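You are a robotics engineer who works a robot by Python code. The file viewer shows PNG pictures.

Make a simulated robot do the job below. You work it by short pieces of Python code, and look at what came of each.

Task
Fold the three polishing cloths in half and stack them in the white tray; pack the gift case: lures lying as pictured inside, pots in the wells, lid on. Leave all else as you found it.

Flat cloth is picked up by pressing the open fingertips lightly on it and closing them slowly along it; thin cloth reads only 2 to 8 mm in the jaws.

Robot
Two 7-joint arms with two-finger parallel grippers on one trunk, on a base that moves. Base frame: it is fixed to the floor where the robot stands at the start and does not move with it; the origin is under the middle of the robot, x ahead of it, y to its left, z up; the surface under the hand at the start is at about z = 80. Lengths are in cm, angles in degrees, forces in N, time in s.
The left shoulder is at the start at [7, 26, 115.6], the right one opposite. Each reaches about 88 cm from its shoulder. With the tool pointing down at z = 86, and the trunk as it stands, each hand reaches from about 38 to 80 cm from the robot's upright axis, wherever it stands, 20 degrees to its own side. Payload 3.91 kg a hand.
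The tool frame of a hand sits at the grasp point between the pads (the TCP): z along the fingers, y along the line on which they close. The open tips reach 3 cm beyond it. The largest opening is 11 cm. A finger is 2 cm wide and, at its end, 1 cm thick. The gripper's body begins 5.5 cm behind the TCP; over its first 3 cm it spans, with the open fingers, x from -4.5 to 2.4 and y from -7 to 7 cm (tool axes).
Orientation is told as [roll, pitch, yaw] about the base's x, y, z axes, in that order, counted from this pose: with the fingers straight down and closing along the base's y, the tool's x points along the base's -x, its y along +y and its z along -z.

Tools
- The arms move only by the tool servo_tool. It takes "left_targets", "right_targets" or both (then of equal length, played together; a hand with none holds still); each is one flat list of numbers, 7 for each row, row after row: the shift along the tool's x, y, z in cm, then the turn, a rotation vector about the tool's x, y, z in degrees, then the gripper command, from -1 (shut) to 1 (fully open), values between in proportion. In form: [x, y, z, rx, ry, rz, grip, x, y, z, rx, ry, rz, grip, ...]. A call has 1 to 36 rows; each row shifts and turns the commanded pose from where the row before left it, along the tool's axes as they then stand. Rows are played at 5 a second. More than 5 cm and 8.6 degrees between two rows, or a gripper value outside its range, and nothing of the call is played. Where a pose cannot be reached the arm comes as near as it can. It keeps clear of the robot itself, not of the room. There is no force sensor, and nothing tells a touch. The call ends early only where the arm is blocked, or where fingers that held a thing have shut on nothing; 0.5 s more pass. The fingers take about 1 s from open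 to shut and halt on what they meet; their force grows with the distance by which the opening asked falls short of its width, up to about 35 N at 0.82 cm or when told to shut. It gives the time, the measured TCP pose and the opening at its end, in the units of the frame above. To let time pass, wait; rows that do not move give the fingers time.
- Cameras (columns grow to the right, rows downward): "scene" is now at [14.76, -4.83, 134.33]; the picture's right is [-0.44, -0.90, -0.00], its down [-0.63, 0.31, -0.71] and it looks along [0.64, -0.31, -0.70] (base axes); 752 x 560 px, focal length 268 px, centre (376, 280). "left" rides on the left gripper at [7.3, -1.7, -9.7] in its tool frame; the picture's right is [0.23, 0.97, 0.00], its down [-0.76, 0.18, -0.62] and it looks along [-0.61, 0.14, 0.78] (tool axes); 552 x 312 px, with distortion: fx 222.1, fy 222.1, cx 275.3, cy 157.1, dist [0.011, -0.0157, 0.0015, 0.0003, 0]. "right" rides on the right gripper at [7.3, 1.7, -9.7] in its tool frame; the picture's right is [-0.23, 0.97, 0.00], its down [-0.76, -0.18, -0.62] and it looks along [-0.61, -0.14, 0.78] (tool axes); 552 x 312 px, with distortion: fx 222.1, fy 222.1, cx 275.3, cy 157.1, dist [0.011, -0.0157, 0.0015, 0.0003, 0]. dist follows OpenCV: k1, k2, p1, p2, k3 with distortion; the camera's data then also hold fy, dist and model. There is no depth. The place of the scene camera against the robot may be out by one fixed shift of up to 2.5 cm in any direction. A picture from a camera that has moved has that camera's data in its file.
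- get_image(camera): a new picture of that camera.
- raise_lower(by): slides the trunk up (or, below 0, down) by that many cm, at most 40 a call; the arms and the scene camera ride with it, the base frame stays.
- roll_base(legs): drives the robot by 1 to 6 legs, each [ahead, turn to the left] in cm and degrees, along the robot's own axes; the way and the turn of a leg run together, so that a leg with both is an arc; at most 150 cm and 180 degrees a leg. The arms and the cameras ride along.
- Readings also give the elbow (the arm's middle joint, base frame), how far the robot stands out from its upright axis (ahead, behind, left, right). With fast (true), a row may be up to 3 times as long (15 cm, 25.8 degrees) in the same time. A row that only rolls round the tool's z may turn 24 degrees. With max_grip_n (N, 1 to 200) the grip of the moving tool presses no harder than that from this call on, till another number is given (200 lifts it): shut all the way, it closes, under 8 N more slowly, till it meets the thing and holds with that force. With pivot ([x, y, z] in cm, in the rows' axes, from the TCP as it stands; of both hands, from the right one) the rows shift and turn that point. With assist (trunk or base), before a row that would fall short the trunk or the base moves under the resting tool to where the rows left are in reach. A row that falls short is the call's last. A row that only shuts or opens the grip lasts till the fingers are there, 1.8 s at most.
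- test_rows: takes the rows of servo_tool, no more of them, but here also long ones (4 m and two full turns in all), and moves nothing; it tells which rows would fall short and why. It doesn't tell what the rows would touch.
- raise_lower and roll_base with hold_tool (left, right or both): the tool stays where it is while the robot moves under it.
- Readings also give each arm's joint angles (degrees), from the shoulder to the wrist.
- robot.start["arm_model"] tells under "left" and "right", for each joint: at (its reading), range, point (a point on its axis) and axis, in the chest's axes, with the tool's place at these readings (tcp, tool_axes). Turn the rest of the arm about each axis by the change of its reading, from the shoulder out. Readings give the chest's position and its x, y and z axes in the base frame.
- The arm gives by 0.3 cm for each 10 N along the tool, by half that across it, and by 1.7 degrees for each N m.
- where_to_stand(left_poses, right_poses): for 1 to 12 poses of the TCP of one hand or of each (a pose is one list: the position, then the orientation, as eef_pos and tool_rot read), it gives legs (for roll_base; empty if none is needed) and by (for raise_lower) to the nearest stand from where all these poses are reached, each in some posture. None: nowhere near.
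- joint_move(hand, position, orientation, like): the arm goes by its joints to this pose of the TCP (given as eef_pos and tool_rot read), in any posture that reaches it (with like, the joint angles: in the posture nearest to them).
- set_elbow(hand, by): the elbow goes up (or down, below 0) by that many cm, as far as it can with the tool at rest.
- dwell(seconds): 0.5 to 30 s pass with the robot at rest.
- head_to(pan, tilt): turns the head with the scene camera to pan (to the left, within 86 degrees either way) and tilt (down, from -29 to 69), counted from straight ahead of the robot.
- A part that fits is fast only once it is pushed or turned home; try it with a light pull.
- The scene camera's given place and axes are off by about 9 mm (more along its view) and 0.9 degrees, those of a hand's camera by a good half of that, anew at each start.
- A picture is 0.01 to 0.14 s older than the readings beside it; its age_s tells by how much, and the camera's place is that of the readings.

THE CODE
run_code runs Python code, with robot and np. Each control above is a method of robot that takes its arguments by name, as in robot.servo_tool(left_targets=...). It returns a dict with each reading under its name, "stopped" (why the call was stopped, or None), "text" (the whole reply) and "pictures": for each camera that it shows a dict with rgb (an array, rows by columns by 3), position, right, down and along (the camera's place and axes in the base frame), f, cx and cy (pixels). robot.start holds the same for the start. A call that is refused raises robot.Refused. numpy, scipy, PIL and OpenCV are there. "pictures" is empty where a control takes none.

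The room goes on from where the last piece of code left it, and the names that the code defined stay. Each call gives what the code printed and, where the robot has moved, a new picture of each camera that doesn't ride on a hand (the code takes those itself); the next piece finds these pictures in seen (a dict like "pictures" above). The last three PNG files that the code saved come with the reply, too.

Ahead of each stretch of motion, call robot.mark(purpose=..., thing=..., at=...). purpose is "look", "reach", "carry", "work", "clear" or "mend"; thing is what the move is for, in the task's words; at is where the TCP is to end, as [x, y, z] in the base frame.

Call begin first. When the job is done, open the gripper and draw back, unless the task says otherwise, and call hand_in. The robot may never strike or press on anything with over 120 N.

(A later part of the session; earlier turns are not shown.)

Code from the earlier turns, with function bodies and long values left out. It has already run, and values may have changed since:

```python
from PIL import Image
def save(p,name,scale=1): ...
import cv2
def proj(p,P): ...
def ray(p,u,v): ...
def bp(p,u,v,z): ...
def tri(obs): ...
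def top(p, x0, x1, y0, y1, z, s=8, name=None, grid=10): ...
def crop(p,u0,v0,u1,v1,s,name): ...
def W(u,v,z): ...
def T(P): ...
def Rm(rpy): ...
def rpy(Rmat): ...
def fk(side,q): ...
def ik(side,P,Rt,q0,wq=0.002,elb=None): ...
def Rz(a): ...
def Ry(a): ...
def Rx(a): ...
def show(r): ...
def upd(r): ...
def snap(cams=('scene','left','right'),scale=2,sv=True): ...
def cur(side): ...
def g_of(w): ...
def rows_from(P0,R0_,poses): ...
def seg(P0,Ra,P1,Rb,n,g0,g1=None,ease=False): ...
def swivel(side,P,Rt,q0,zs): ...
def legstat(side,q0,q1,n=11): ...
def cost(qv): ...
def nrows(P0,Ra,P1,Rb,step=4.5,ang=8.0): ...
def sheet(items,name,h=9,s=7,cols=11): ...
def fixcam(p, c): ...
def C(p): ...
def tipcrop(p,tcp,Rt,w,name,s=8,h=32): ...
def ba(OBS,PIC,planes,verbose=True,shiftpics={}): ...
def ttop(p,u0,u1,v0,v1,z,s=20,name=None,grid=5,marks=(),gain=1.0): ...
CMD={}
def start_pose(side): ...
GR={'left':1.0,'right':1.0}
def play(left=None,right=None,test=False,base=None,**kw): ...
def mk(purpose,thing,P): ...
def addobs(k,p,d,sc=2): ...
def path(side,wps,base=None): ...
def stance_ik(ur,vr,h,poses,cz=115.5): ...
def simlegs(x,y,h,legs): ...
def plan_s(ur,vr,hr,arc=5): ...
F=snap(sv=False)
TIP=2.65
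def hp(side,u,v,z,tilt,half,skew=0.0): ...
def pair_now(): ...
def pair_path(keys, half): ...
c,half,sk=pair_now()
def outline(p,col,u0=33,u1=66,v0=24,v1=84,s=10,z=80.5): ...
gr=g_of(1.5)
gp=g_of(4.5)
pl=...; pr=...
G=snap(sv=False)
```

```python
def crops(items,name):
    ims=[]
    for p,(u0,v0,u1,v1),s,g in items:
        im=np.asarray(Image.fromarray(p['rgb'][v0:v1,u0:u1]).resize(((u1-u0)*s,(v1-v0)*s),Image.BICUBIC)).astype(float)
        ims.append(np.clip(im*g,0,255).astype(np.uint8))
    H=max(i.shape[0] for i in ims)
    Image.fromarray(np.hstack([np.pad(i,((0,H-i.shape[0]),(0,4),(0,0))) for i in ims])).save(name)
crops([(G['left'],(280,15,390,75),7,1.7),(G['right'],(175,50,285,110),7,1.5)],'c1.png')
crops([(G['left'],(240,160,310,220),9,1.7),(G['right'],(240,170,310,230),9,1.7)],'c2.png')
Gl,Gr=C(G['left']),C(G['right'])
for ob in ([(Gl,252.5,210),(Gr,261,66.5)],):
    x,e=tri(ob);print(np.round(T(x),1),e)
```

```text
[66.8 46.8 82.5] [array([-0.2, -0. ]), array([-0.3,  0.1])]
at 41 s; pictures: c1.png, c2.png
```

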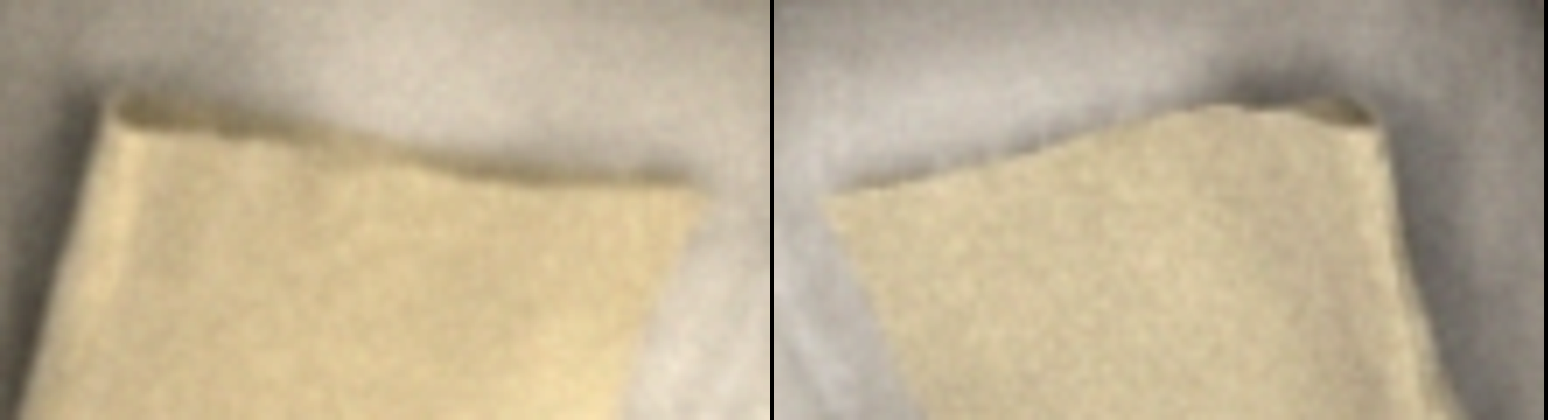

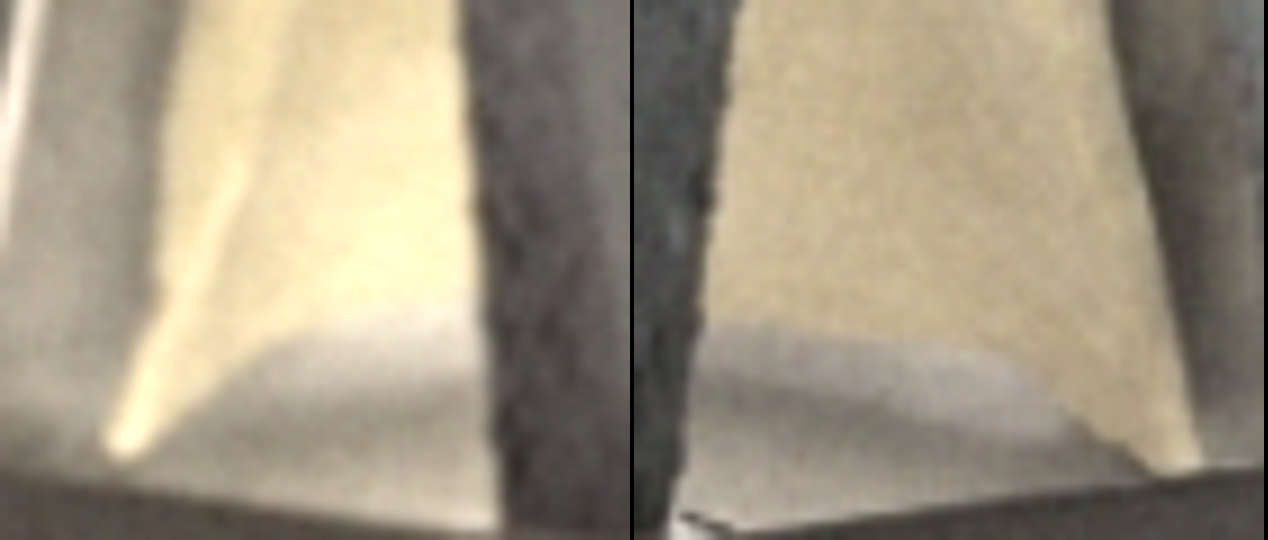

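```python
def grasp_cloth(name,uL,vL,uR,vR,mid):
    c,h0,sk0=pair_now();cu,cv=(uL+uR)/2,(vL+vR)/2;h=np.hypot(uL-uR,vL-vR)/2;sk=-np.degrees(np.arctan2(uL-uR,vL-vR))
    zt=82.85-TIP;g0=GR['left']
    n=mid[0]
    keys=[(0,*c,22,sk0,g0),mid+(sk*.6,gp),(n+3,cu,cv,82.6,0,sk,gp),(n+6,cu,cv,zt,0,sk,gp),(n+7,cu,cv,zt,0,sk,gp)]
    pl,pr=pair_path(keys,h)
    mk('reach',name,pl[-1][0])
    if not play(pl,pr,test=True): return None
    play(pl,pr)
    return cu,cv,zt,sk,h
def pinch(name):
    mk('work',name,CMD['left'][0])
    rows=[]
    for g in list(np.linspace(gp,-1,10))[1:]+[-1]: rows+=[0,0,0,0,0,0,float(g)]
    r=upd(robot.servo_tool(left_targets=rows,right_targets=rows));GR['left']=GR['right']=-1
    print(r['left_width'],r['right_width'],r['stopped'])
gc=grasp_cloth('teal polishing cloth',49.4,50.4,48.25,30.9,(5,52,45,88,6))
if gc and all(0.1<cur(s)[0][2]-CMD[s][0][2]<0.55 for s in('left','right')): pinch('teal polishing cloth')
G=snap(sv=False);save(G['left'],'left.png',2);save(G['right'],'right.png',2)
```

```text
every row is in reach
left at [49.35 50.43 83.16] err [-0.05  0.03  0.31] roterr [-0.2 -0.2 -0.3] w 4.48 q [99.9, -9.7, -116.1, 98.6, -61.1, 5.6, 90.9]
right at [48.19 30.87 83.11] err [-0.06 -0.03  0.26] roterr [-0.1 -0.1 -0.1] w 4.45 q [101.2, 30.7, -123.5, 135.3, -63.3, -12.0, 115.4]
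t 43.9 stopped: None
["left joints allow a turn about the tool's z of: [190.0, -80.0]", "right joints allow a turn about the tool's z of: [50.0, -280.0]"]
2.41 2.44 stopped in row 4 (left hand): the held thing left the tool; the commanded pose is now the measured one
at 46 s; pictures: scene, left.png, right.png
```

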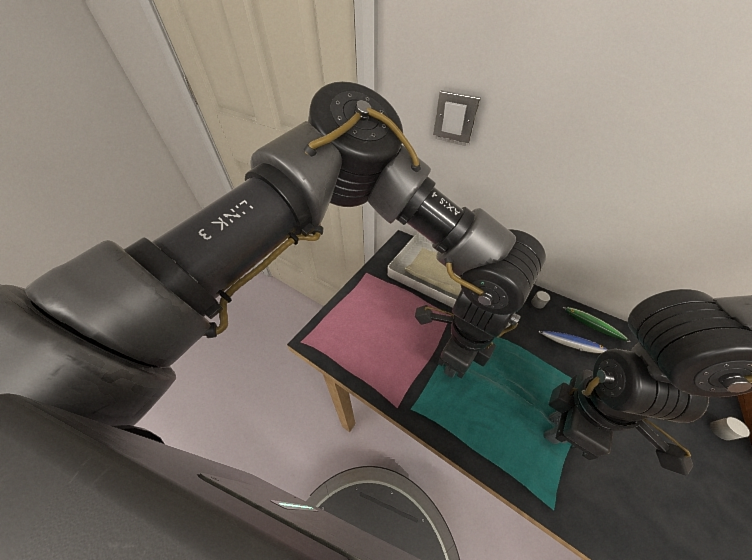

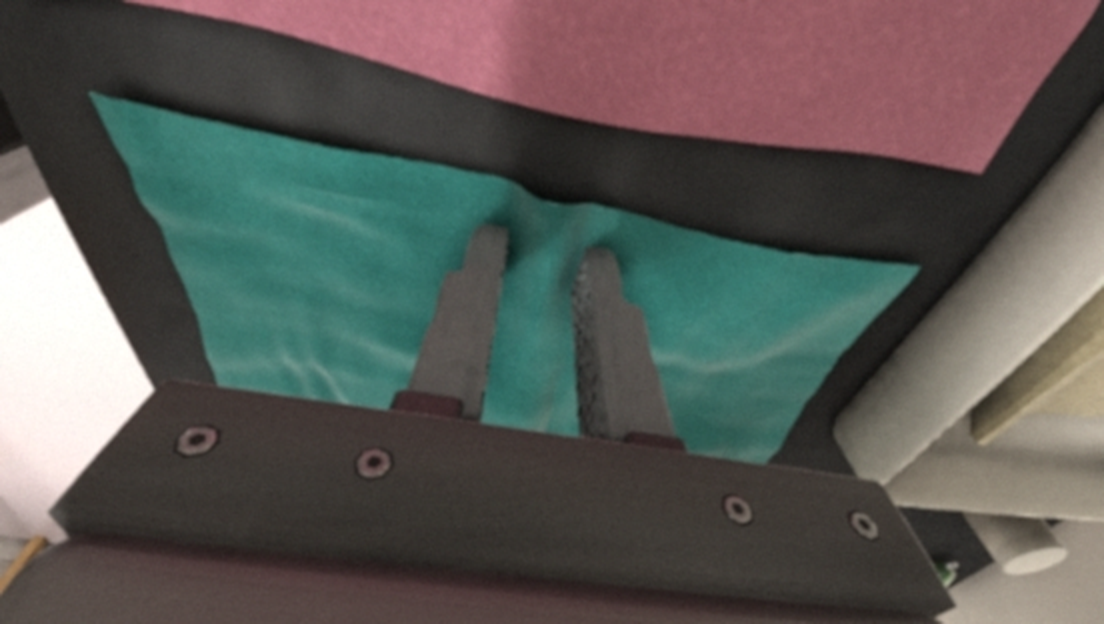

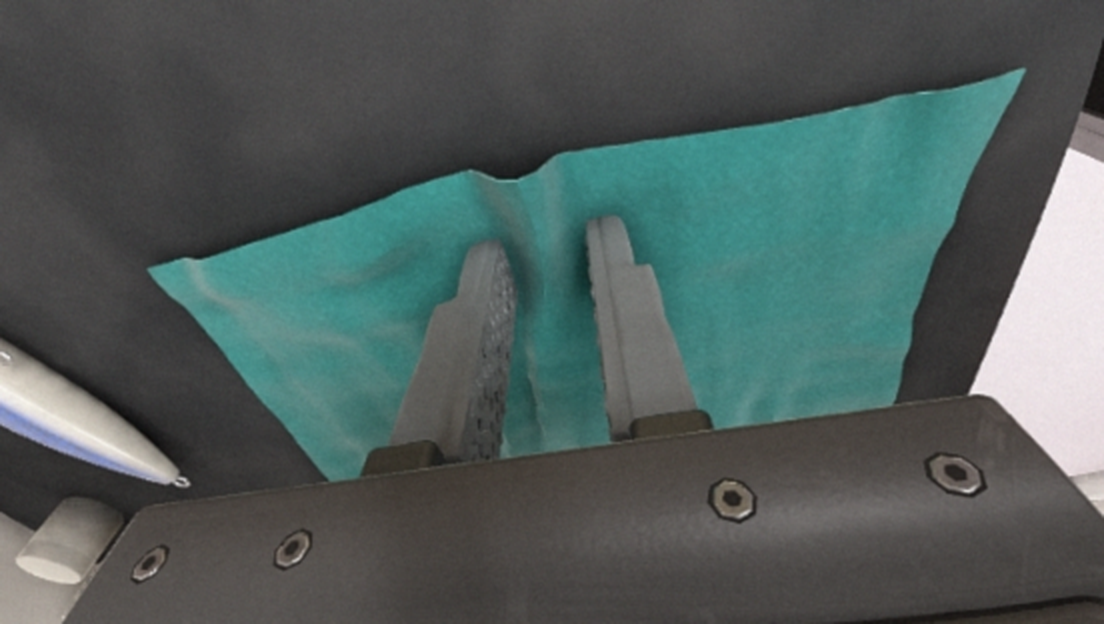

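```python
mk('work','teal polishing cloth',CMD['left'][0])
rows=[0,0,0.3,0,0,0,g_of(2.4)]
for w in (1.9,1.3,0.7,0,0): rows+=[0,0,0,0,0,0,g_of(w)]
r=upd(robot.servo_tool(left_targets=rows,right_targets=rows));show(r)
G=snap(sv=False);save(G['left'],'left.png',2);save(G['right'],'right.png',2)
```

```text
t: 48.2 | left_eef_pos: [60.71, 35.93, 83.16] | left_tool_rot: [0.4, 0.1, -108.6] | left_width: 0.2 | left_joint angles: [99.9, -9.9, -116.0, 98.6, -61.3, 5.4, 91.0] | left_elbow: [62.8, 56.7, 120.6] | right_eef_pos: [54.5, 17.48, 83.11] | right_tool_rot: [0.0, 0.0, 71.5] | right_width: 0.2 | right_joint angles: [101.1, 30.8, -123.3, 135.3, -63.3, -11.9, 115.4] | right_elbow: [57.9, -3.1, 120.5] | left joints allow a turn about the tool's z of: [190.0, -80.0] | right joints allow a turn about the tool's z of: [50.0, -280.0] | robot x, y, heading: [18.94, 41.47, -2.1] | chest position: [18.7, 41.47, 115.61] | head pan, tilt: [20.0, 48.0] | stopped: None
at 48 s; pictures: scene, left.png, right.png
```

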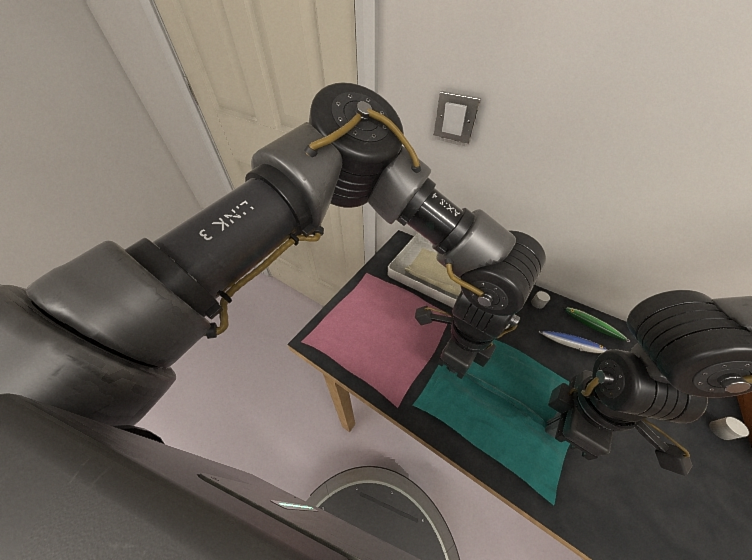

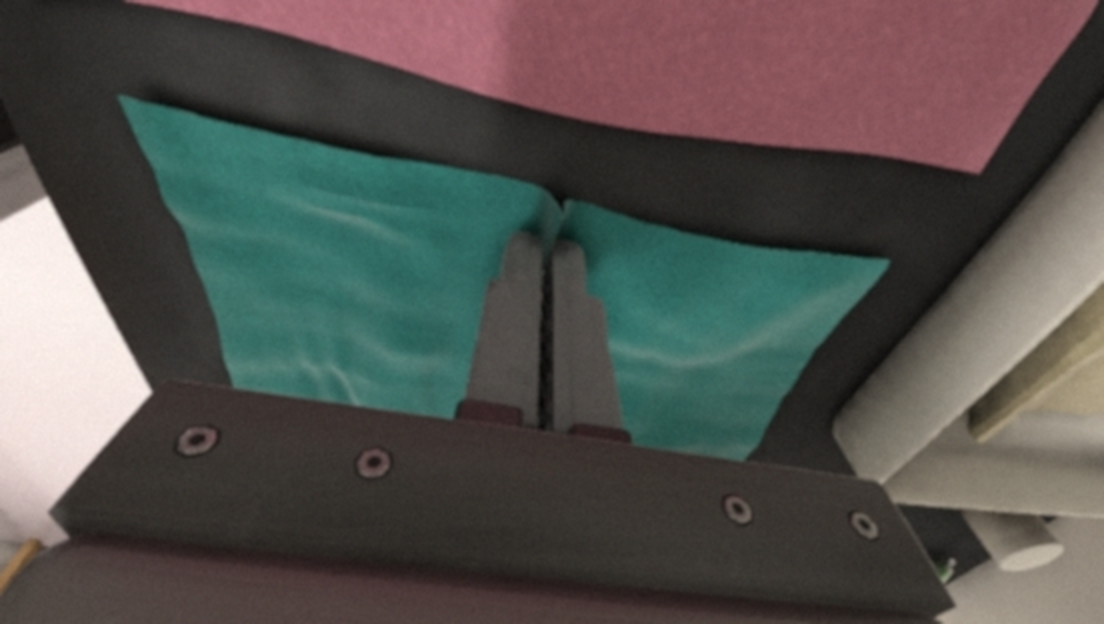

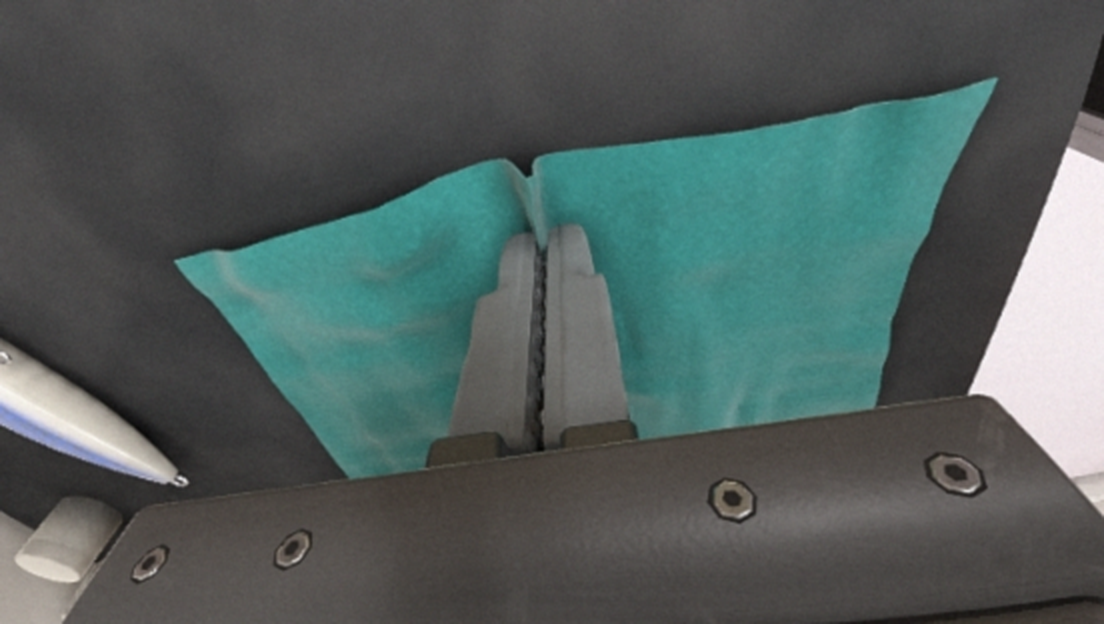

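```python
def lift_carry(name,gc,zend,uend=79.0):
    cu,cv,zt,sk,h=gc
    base={s:hp(s,cu,cv,zt,0,h,sk) for s in('left','right')}
    pl,pr=pair_path([(0,cu,cv,zt,0,sk,-1),(2,cu,cv,82.5,0,sk,-1),(7,cu+.3,cv,93.5,1,sk,-1),(10,cu+4,cv+(59.5-cv)*.2,97.5,5,sk*.8,-1),(16,72,cv+(59.5-cv)*.9,97.7,20,sk*.2,-1),(20,uend-.6,59.5,96,28,0,-1),(23,uend,59.5,zend,30,0,-1)],h)
    if not play(pl,pr,test=True,base=base): return False
    mk('work',name,pl[7][0])
    mk('carry',name,pl[-1][0])
    play(pl,pr,base=base);return True
lift_carry('teal polishing cloth',gc,93.4)
G=snap(sv=False);save(G['left'],'left.png',2);save(G['right'],'right.png',2);crop(G['scene'],350,170,600,370,5,'c1.png')
```

```text
every row is in reach
left at [77.78 69.16 95.68] err [ 0.11 -0.11 -0.01] roterr [-0.1  0.  -0.3] w 0.2 q [106.6, 3.8, -123.4, 63.8, -47.8, 5.4, 53.5]
right at [77.71 49.71 95.56] err [ 0.04 -0.03 -0.13] roterr [ 0.1  0.3 -0.1] w 0.2 q [110.5, 2.9, -125.3, 75.0, -59.6, -1.3, 86.6]
t 53.8 stopped: None
["left joints allow a turn about the tool's z of: [240.0, -330.0]", "right joints allow a turn about the tool's z of: [100.0, -270.0]"]
at 54 s; pictures: scene, left.png, right.png, c1.png
```

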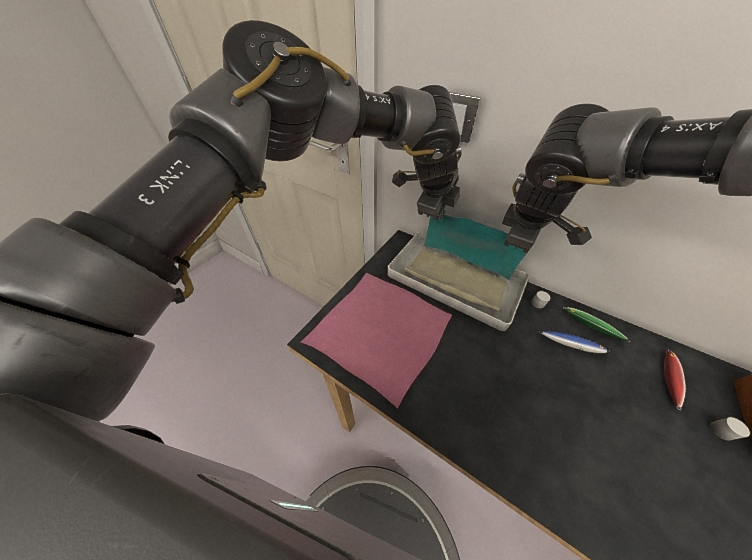

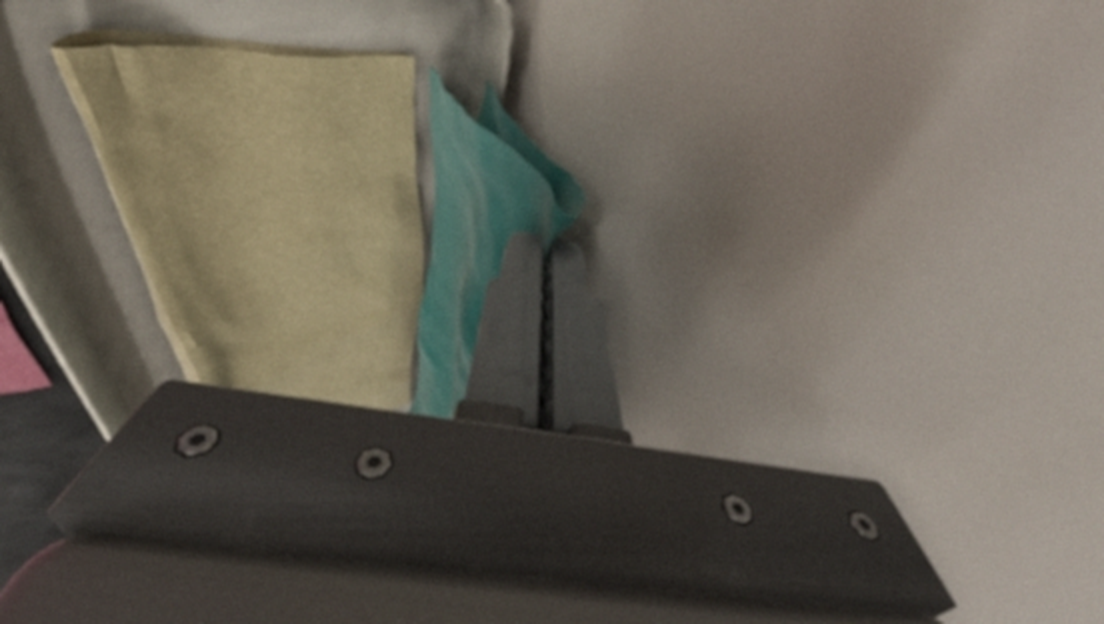

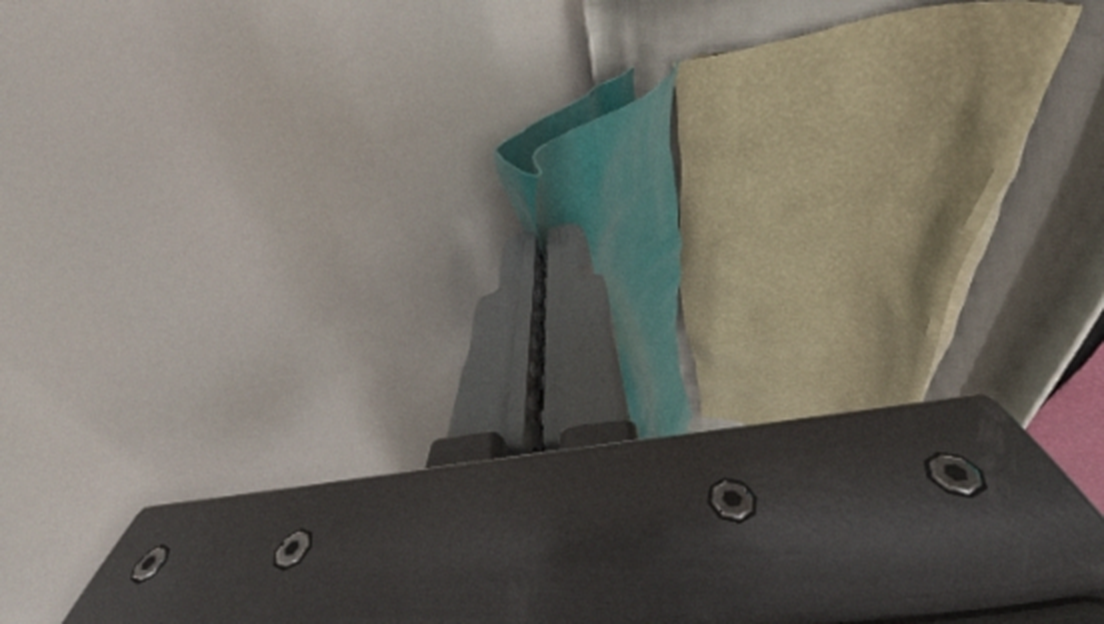

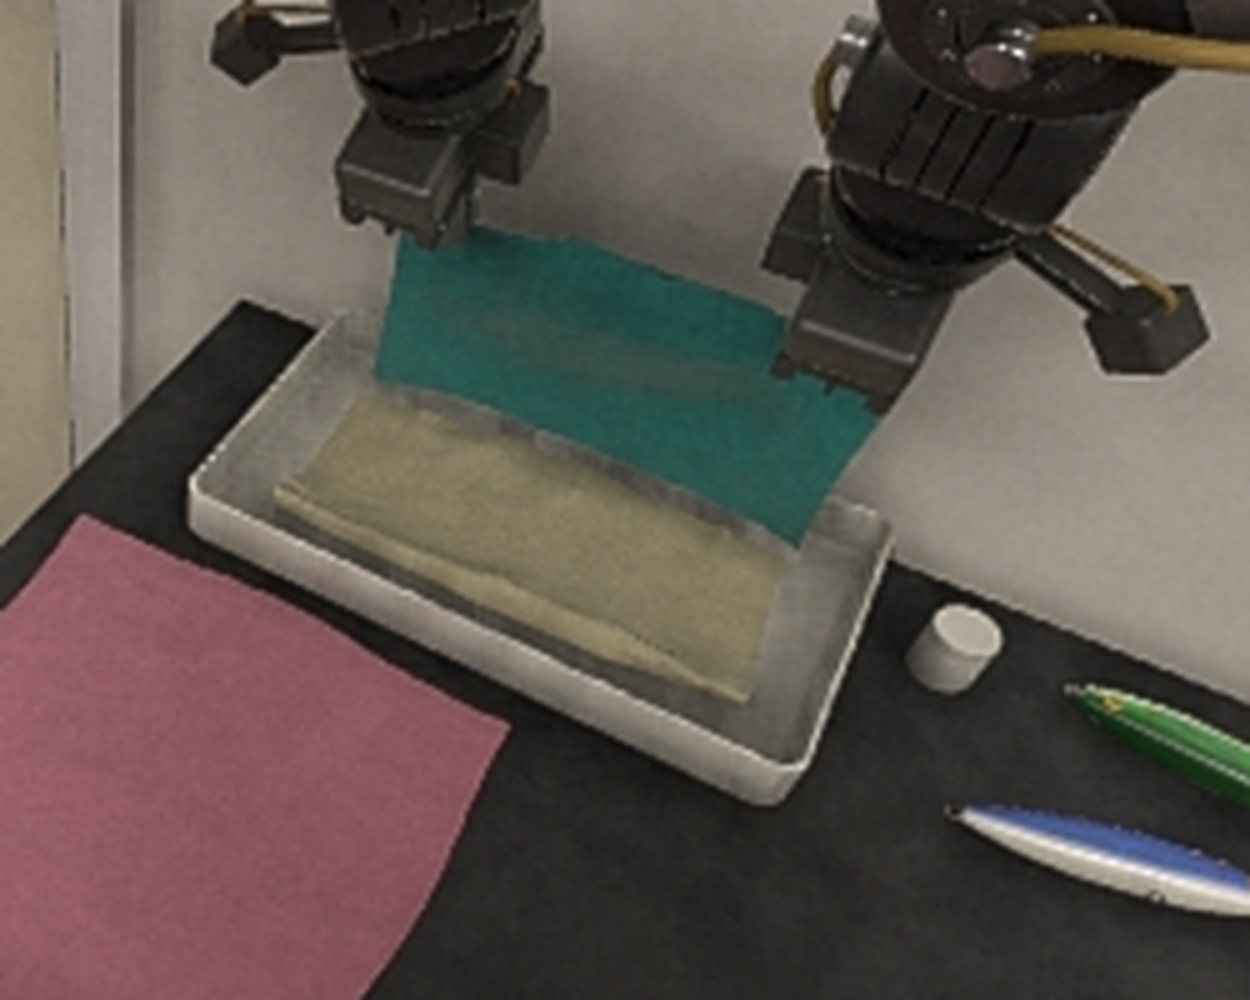

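```python
h=gc[4]
pl,pr=pair_path([(0,79.0,59.5,93.4,30,0,-1),(2,77.2,59.5,92.3,30,0,-1),(5,73.9,59.5,89.1,31,0,-1),(8,70.8,59.5,85.7,33,0,-1),(11,68.6,59.5,83.3,35,0,-1),(13,67.8,59.5,82.6,35,0,-1)],h)
mk('carry','teal polishing cloth',pl[-1][0])
if play(pl,pr,test=True): play(pl,pr)
G=snap(sv=False);save(G['left'],'left.png',2);save(G['right'],'right.png',2)
```

```text
every row is in reach
left at [66.26 69.26 84.73] err [-0.02 -0.01 -0.04] roterr [ 0.2 -0.1  0.2] w 0.2 q [100.1, 14.3, -125.6, 97.5, -42.9, -27.0, 66.3]
right at [66.34 49.81 84.69] err [ 0.06  0.07 -0.08] roterr [-0.  -0.  -0.2] w 0.2 q [102.1, -0.7, -127.0, 98.5, -64.9, -25.8, 113.0]
t 57.2 stopped: None
["left joints allow a turn about the tool's z of: [250.0, -120.0]", "right joints allow a turn about the tool's z of: [60.0, -290.0]"]
at 57 s; pictures: scene, left.png, right.png
```

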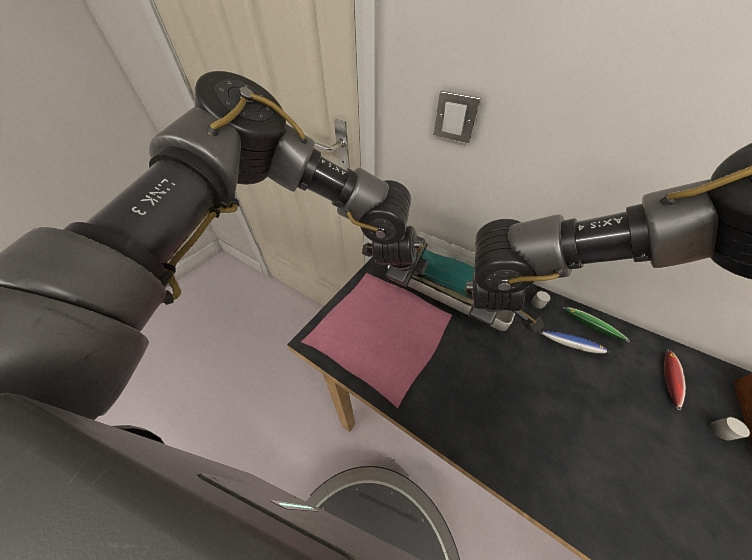

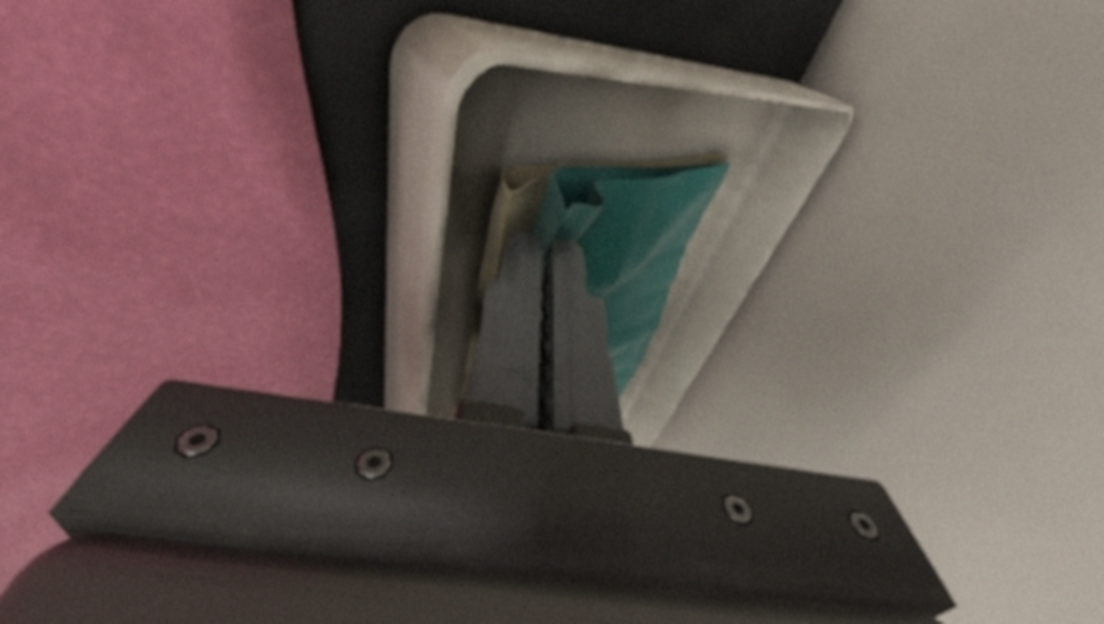

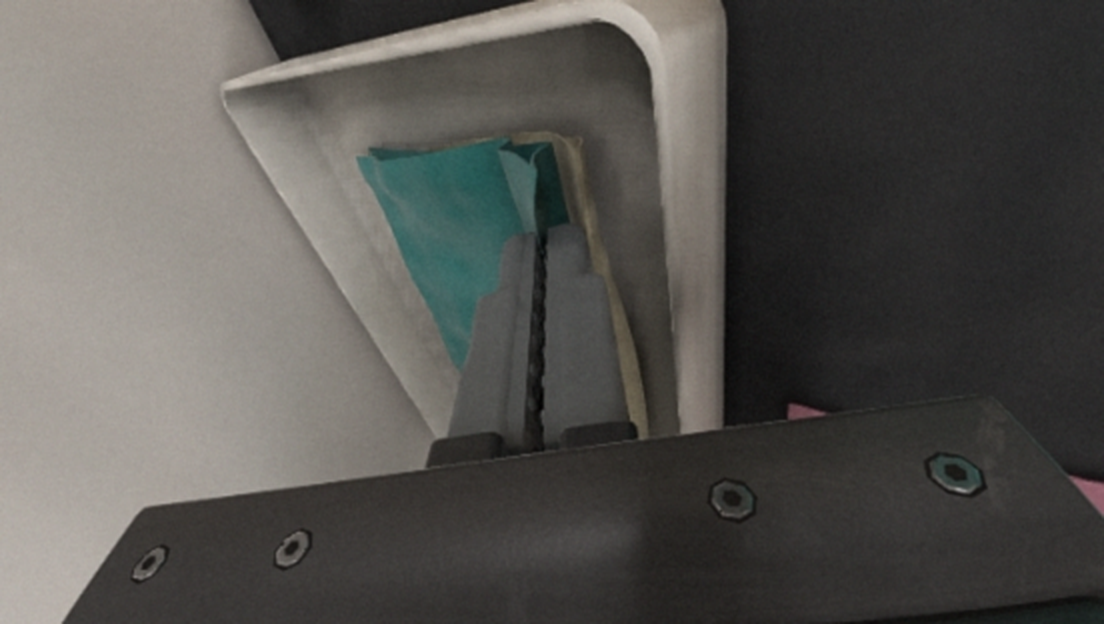

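```python
crops([(G['left'],(230,70,370,160),5,1.9),(G['right'],(170,55,320,145),5,1.9)],'c1.png')
Image.fromarray(np.vstack([ttop(p,62,84,42,78,81.2,24,gain=1.6) for p in (G['left'],G['right'])])).save('c2.png')
```

```text
at 57 s; pictures: c1.png, c2.png
```

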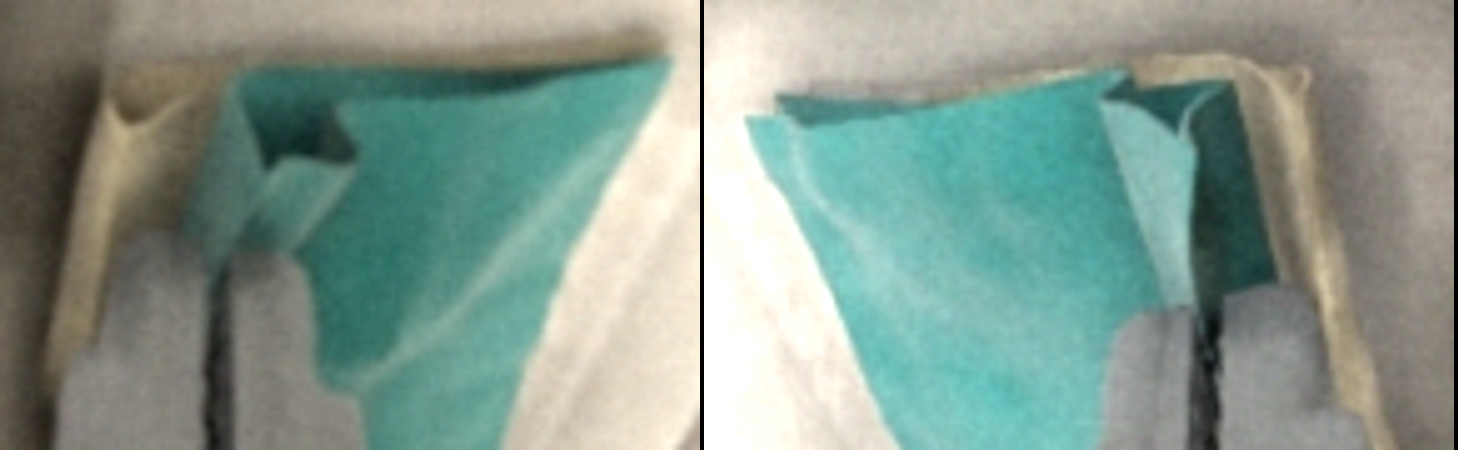

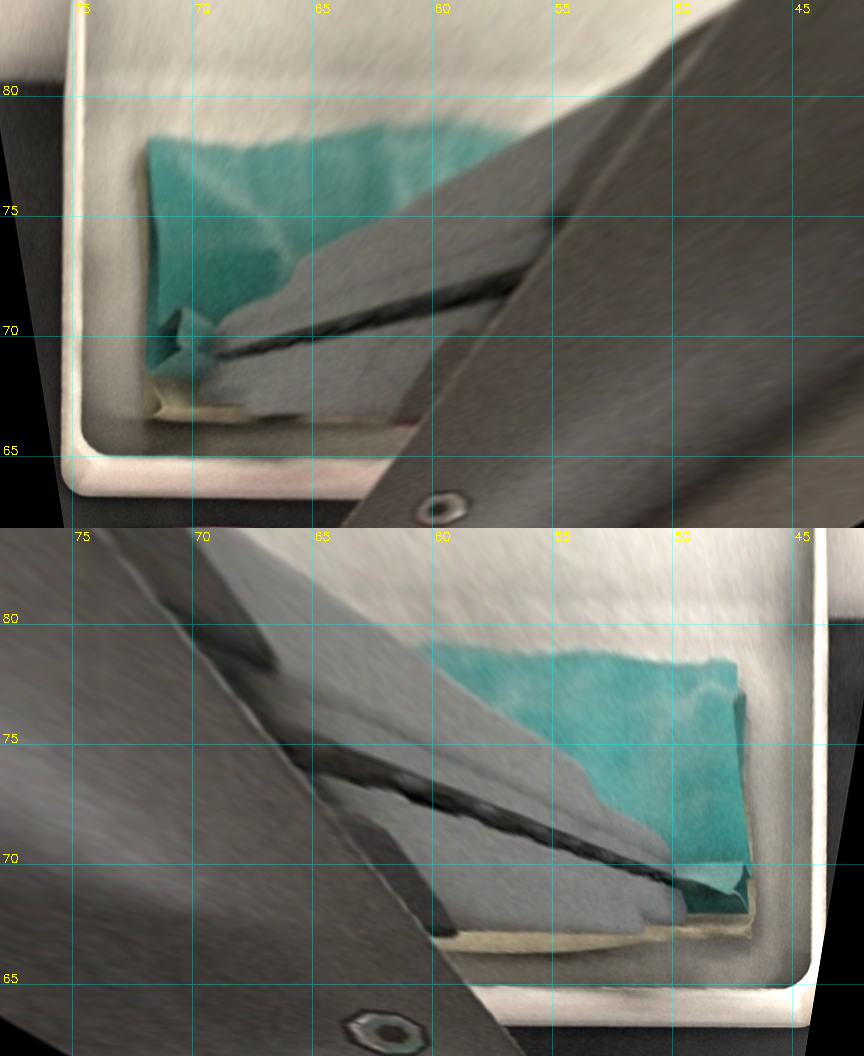

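```python
pl,pr=pair_path([(0,67.8,59.5,82.6,35,0,-1),(3,66.5,59.5,83.0,32,0,-1)],h)
mk('carry','teal polishing cloth',pl[-1][0])
play(pl,pr)
G1=snap(sv=False);crops([(G1['left'],(230,70,370,160),5,1.9),(G1['right'],(170,55,320,145),5,1.9)],'c1.png')
```

```text
left at [65.18 69.26 85.27] err [ 0.08 -0.01  0.02] roterr [ 0.1  0.2 -0.2] w 0.2 q [101.3, 14.7, -124.8, 98.6, -45.2, -23.3, 67.3]
right at [65.1  49.68 85.24] err [ 0.   -0.05 -0.01] roterr [-0.1  0.   0.2] w 0.2 q [102.9, 0.3, -125.3, 100.5, -65.4, -23.0, 112.9]
t 58.3 stopped: None
["left joints allow a turn about the tool's z of: [250.0, -120.0]", "right joints allow a turn about the tool's z of: [60.0, -290.0]"]
at 58 s; pictures: scene, c1.png
```

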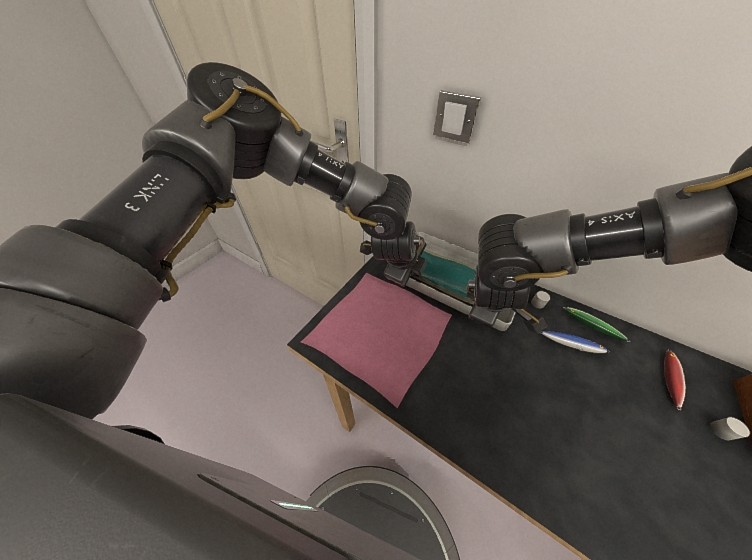

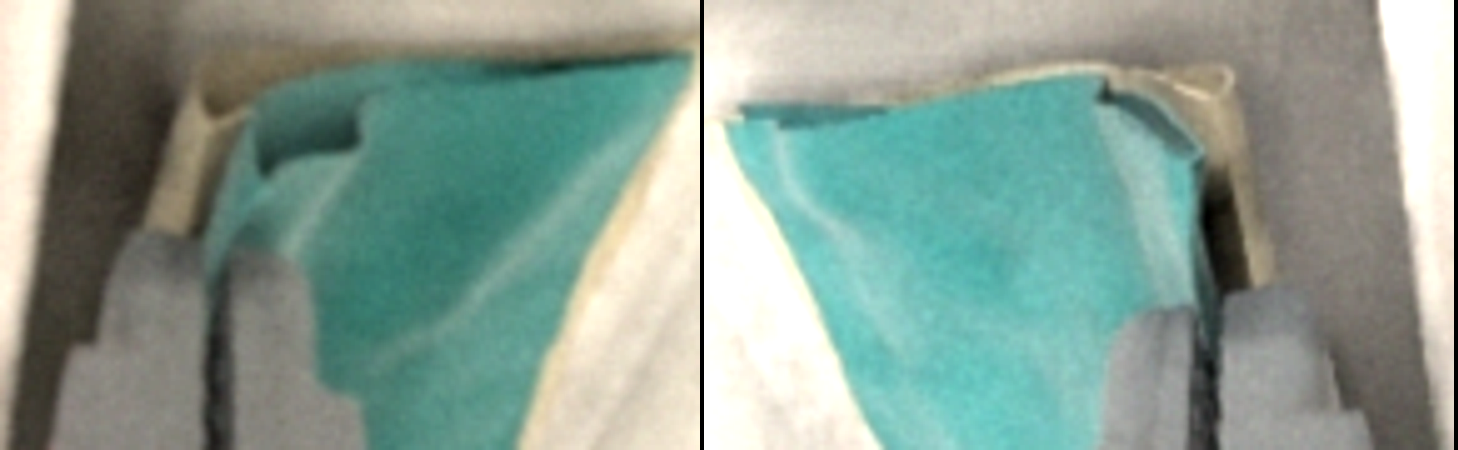

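```python
gr=g_of(1.3)
pl,pr=pair_path([(0,66.5,59.5,83.0,32,0,-1),(1,66.5,59.5,83.05,32,0,gr),(3,66.5,59.5,83.2,32,0,gr),(6,65.2,59.5,86.5,29,0,gr),(9,61,61,90.5,22,0,g_of(3))],h)
mk('clear','teal polishing cloth',pl[-1][0])
if play(pl,pr,test=True): play(pl,pr)
G=snap(sv=False);save(G['left'],'left.png',2);save(G['right'],'right.png',2)
Image.fromarray(np.vstack([ttop(p,62,84,42,78,81.2,24,gain=1.6) for p in (G['left'],G['right'])])).save('c2.png')
```

```text
every row is in reach
left at [59.97 70.78 92.95] err [-0.03  0.02 -0.01] roterr [-0.1  0.  -0. ] w 2.97 q [112.6, 18.9, -121.2, 108.1, -55.2, -7.8, 73.9]
right at [59.98 51.28 92.92] err [-0.03  0.05 -0.04] roterr [-0.1 -0.3  0. ] w 3.0 q [112.2, 1.1, -116.2, 106.8, -69.5, -5.7, 116.7]
t 60.8 stopped: None
["left joints allow a turn about the tool's z of: [250.0, -100.0]", "right joints allow a turn about the tool's z of: [50.0, -300.0]"]
at 61 s; pictures: scene, left.png, right.png, c2.png
```

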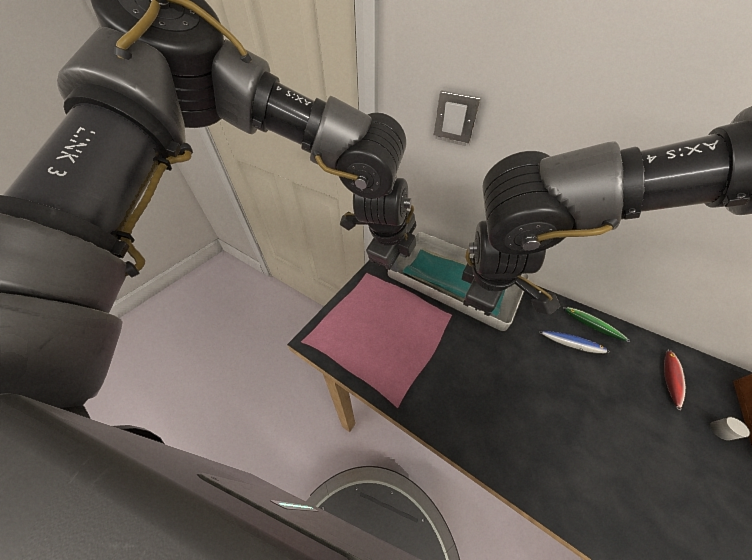

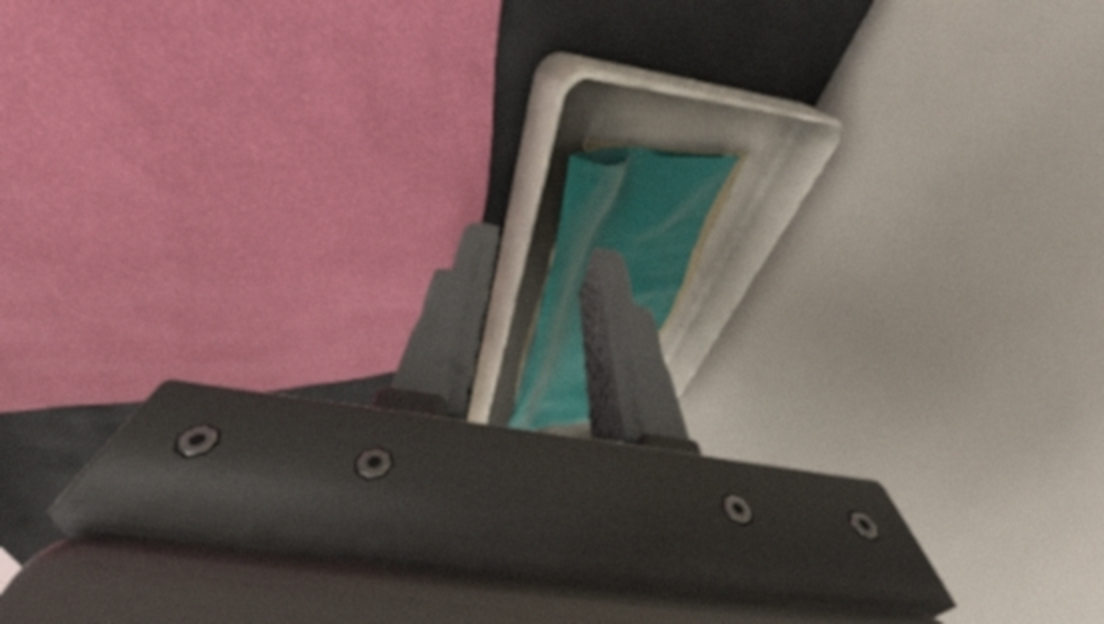

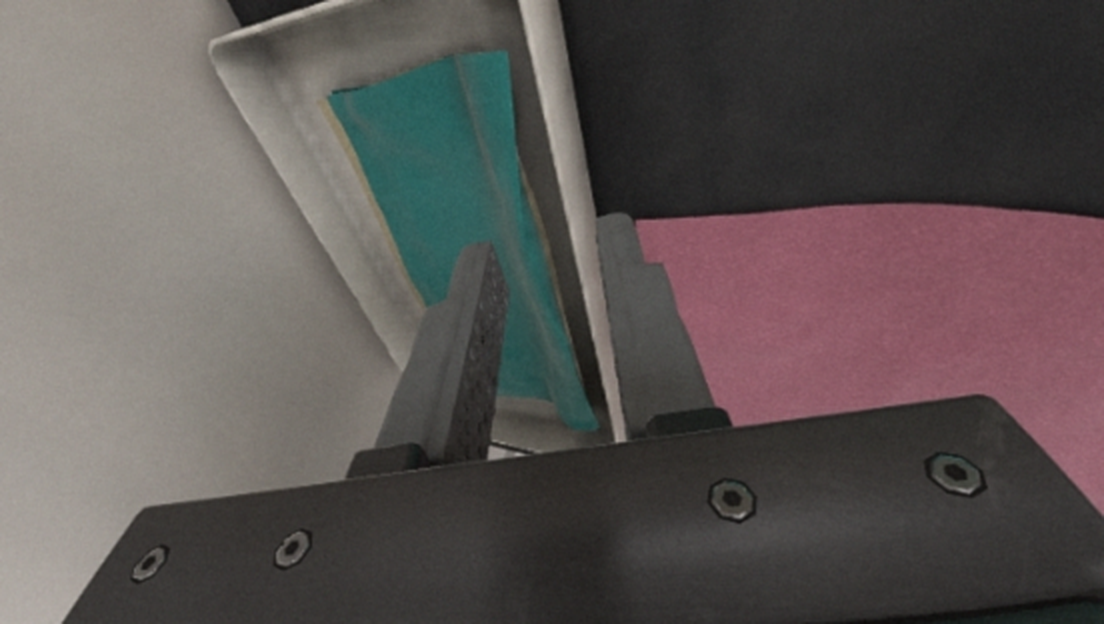

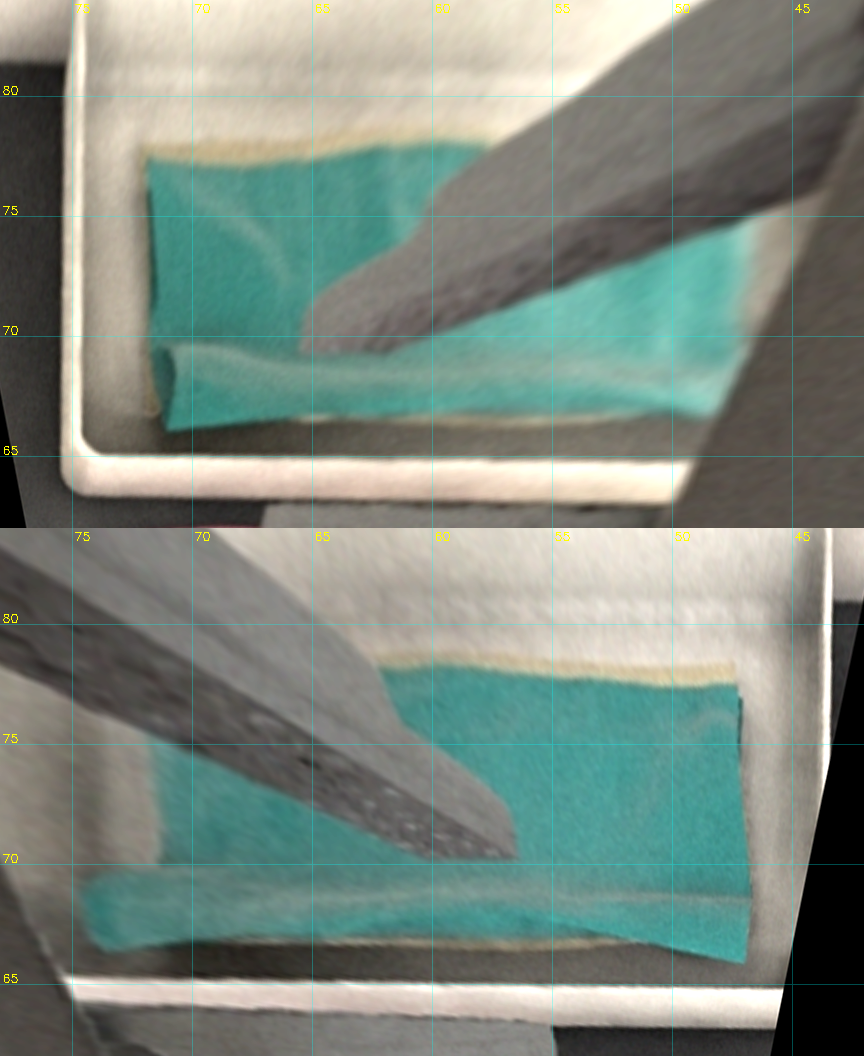

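```python
def pinch(name):
    mk('work',name,CMD['left'][0])
    rows=[]
    for g in list(np.linspace(gp,-1,9))[1:]+[-1]: rows+=[0,0,0,0,0,0,float(g)]
    r=upd(robot.servo_tool(left_targets=rows,right_targets=rows));print(r['left_width'],r['right_width'],r['stopped'])
    if r['stopped'] and max(r['left_width'],r['right_width'])>0.5:
        w0=max(r['left_width'],r['right_width']);rows=[0,0,0.3,0,0,0,g_of(w0)]
        for w in list(np.arange(w0-.6,0,-.6))+[0,0]: rows+=[0,0,0,0,0,0,g_of(w)]
        r=upd(robot.servo_tool(left_targets=rows,right_targets=rows));print(r['left_width'],r['right_width'],r['stopped'])
    GR['left']=GR['right']=-1
gc=grasp_cloth('pink polishing cloth',49.45,77.6,49.0,58.0,(4,52,66.5,87,6))
if gc and all(0.1<cur(s)[0][2]-CMD[s][0][2]<0.55 for s in('left','right')): pinch('pink polishing cloth')
G=snap(sv=False);save(G['left'],'left.png',2);save(G['right'],'right.png',2)
```

```text
every row is in reach
left at [49.42 77.66 83.16] err [-0.03  0.06  0.31] roterr [ 0.3 -0.2  0.3] w 4.4 q [102.9, 27.6, -124.9, 110.4, -59.4, 1.0, 65.5]
right at [48.95 58.   83.11] err [-0.05  0.    0.26] roterr [ 0.1 -0.   0. ] w 4.34 q [98.0, -7.9, -114.1, 96.5, -64.0, 5.2, 118.3]
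t 63.2 stopped: None
["left joints allow a turn about the tool's z of: [240.0, -110.0]", "right joints allow a turn about the tool's z of: [60.0, -220.0]"]
0.17 0.17 None
at 67 s; pictures: scene, left.png, right.png
```

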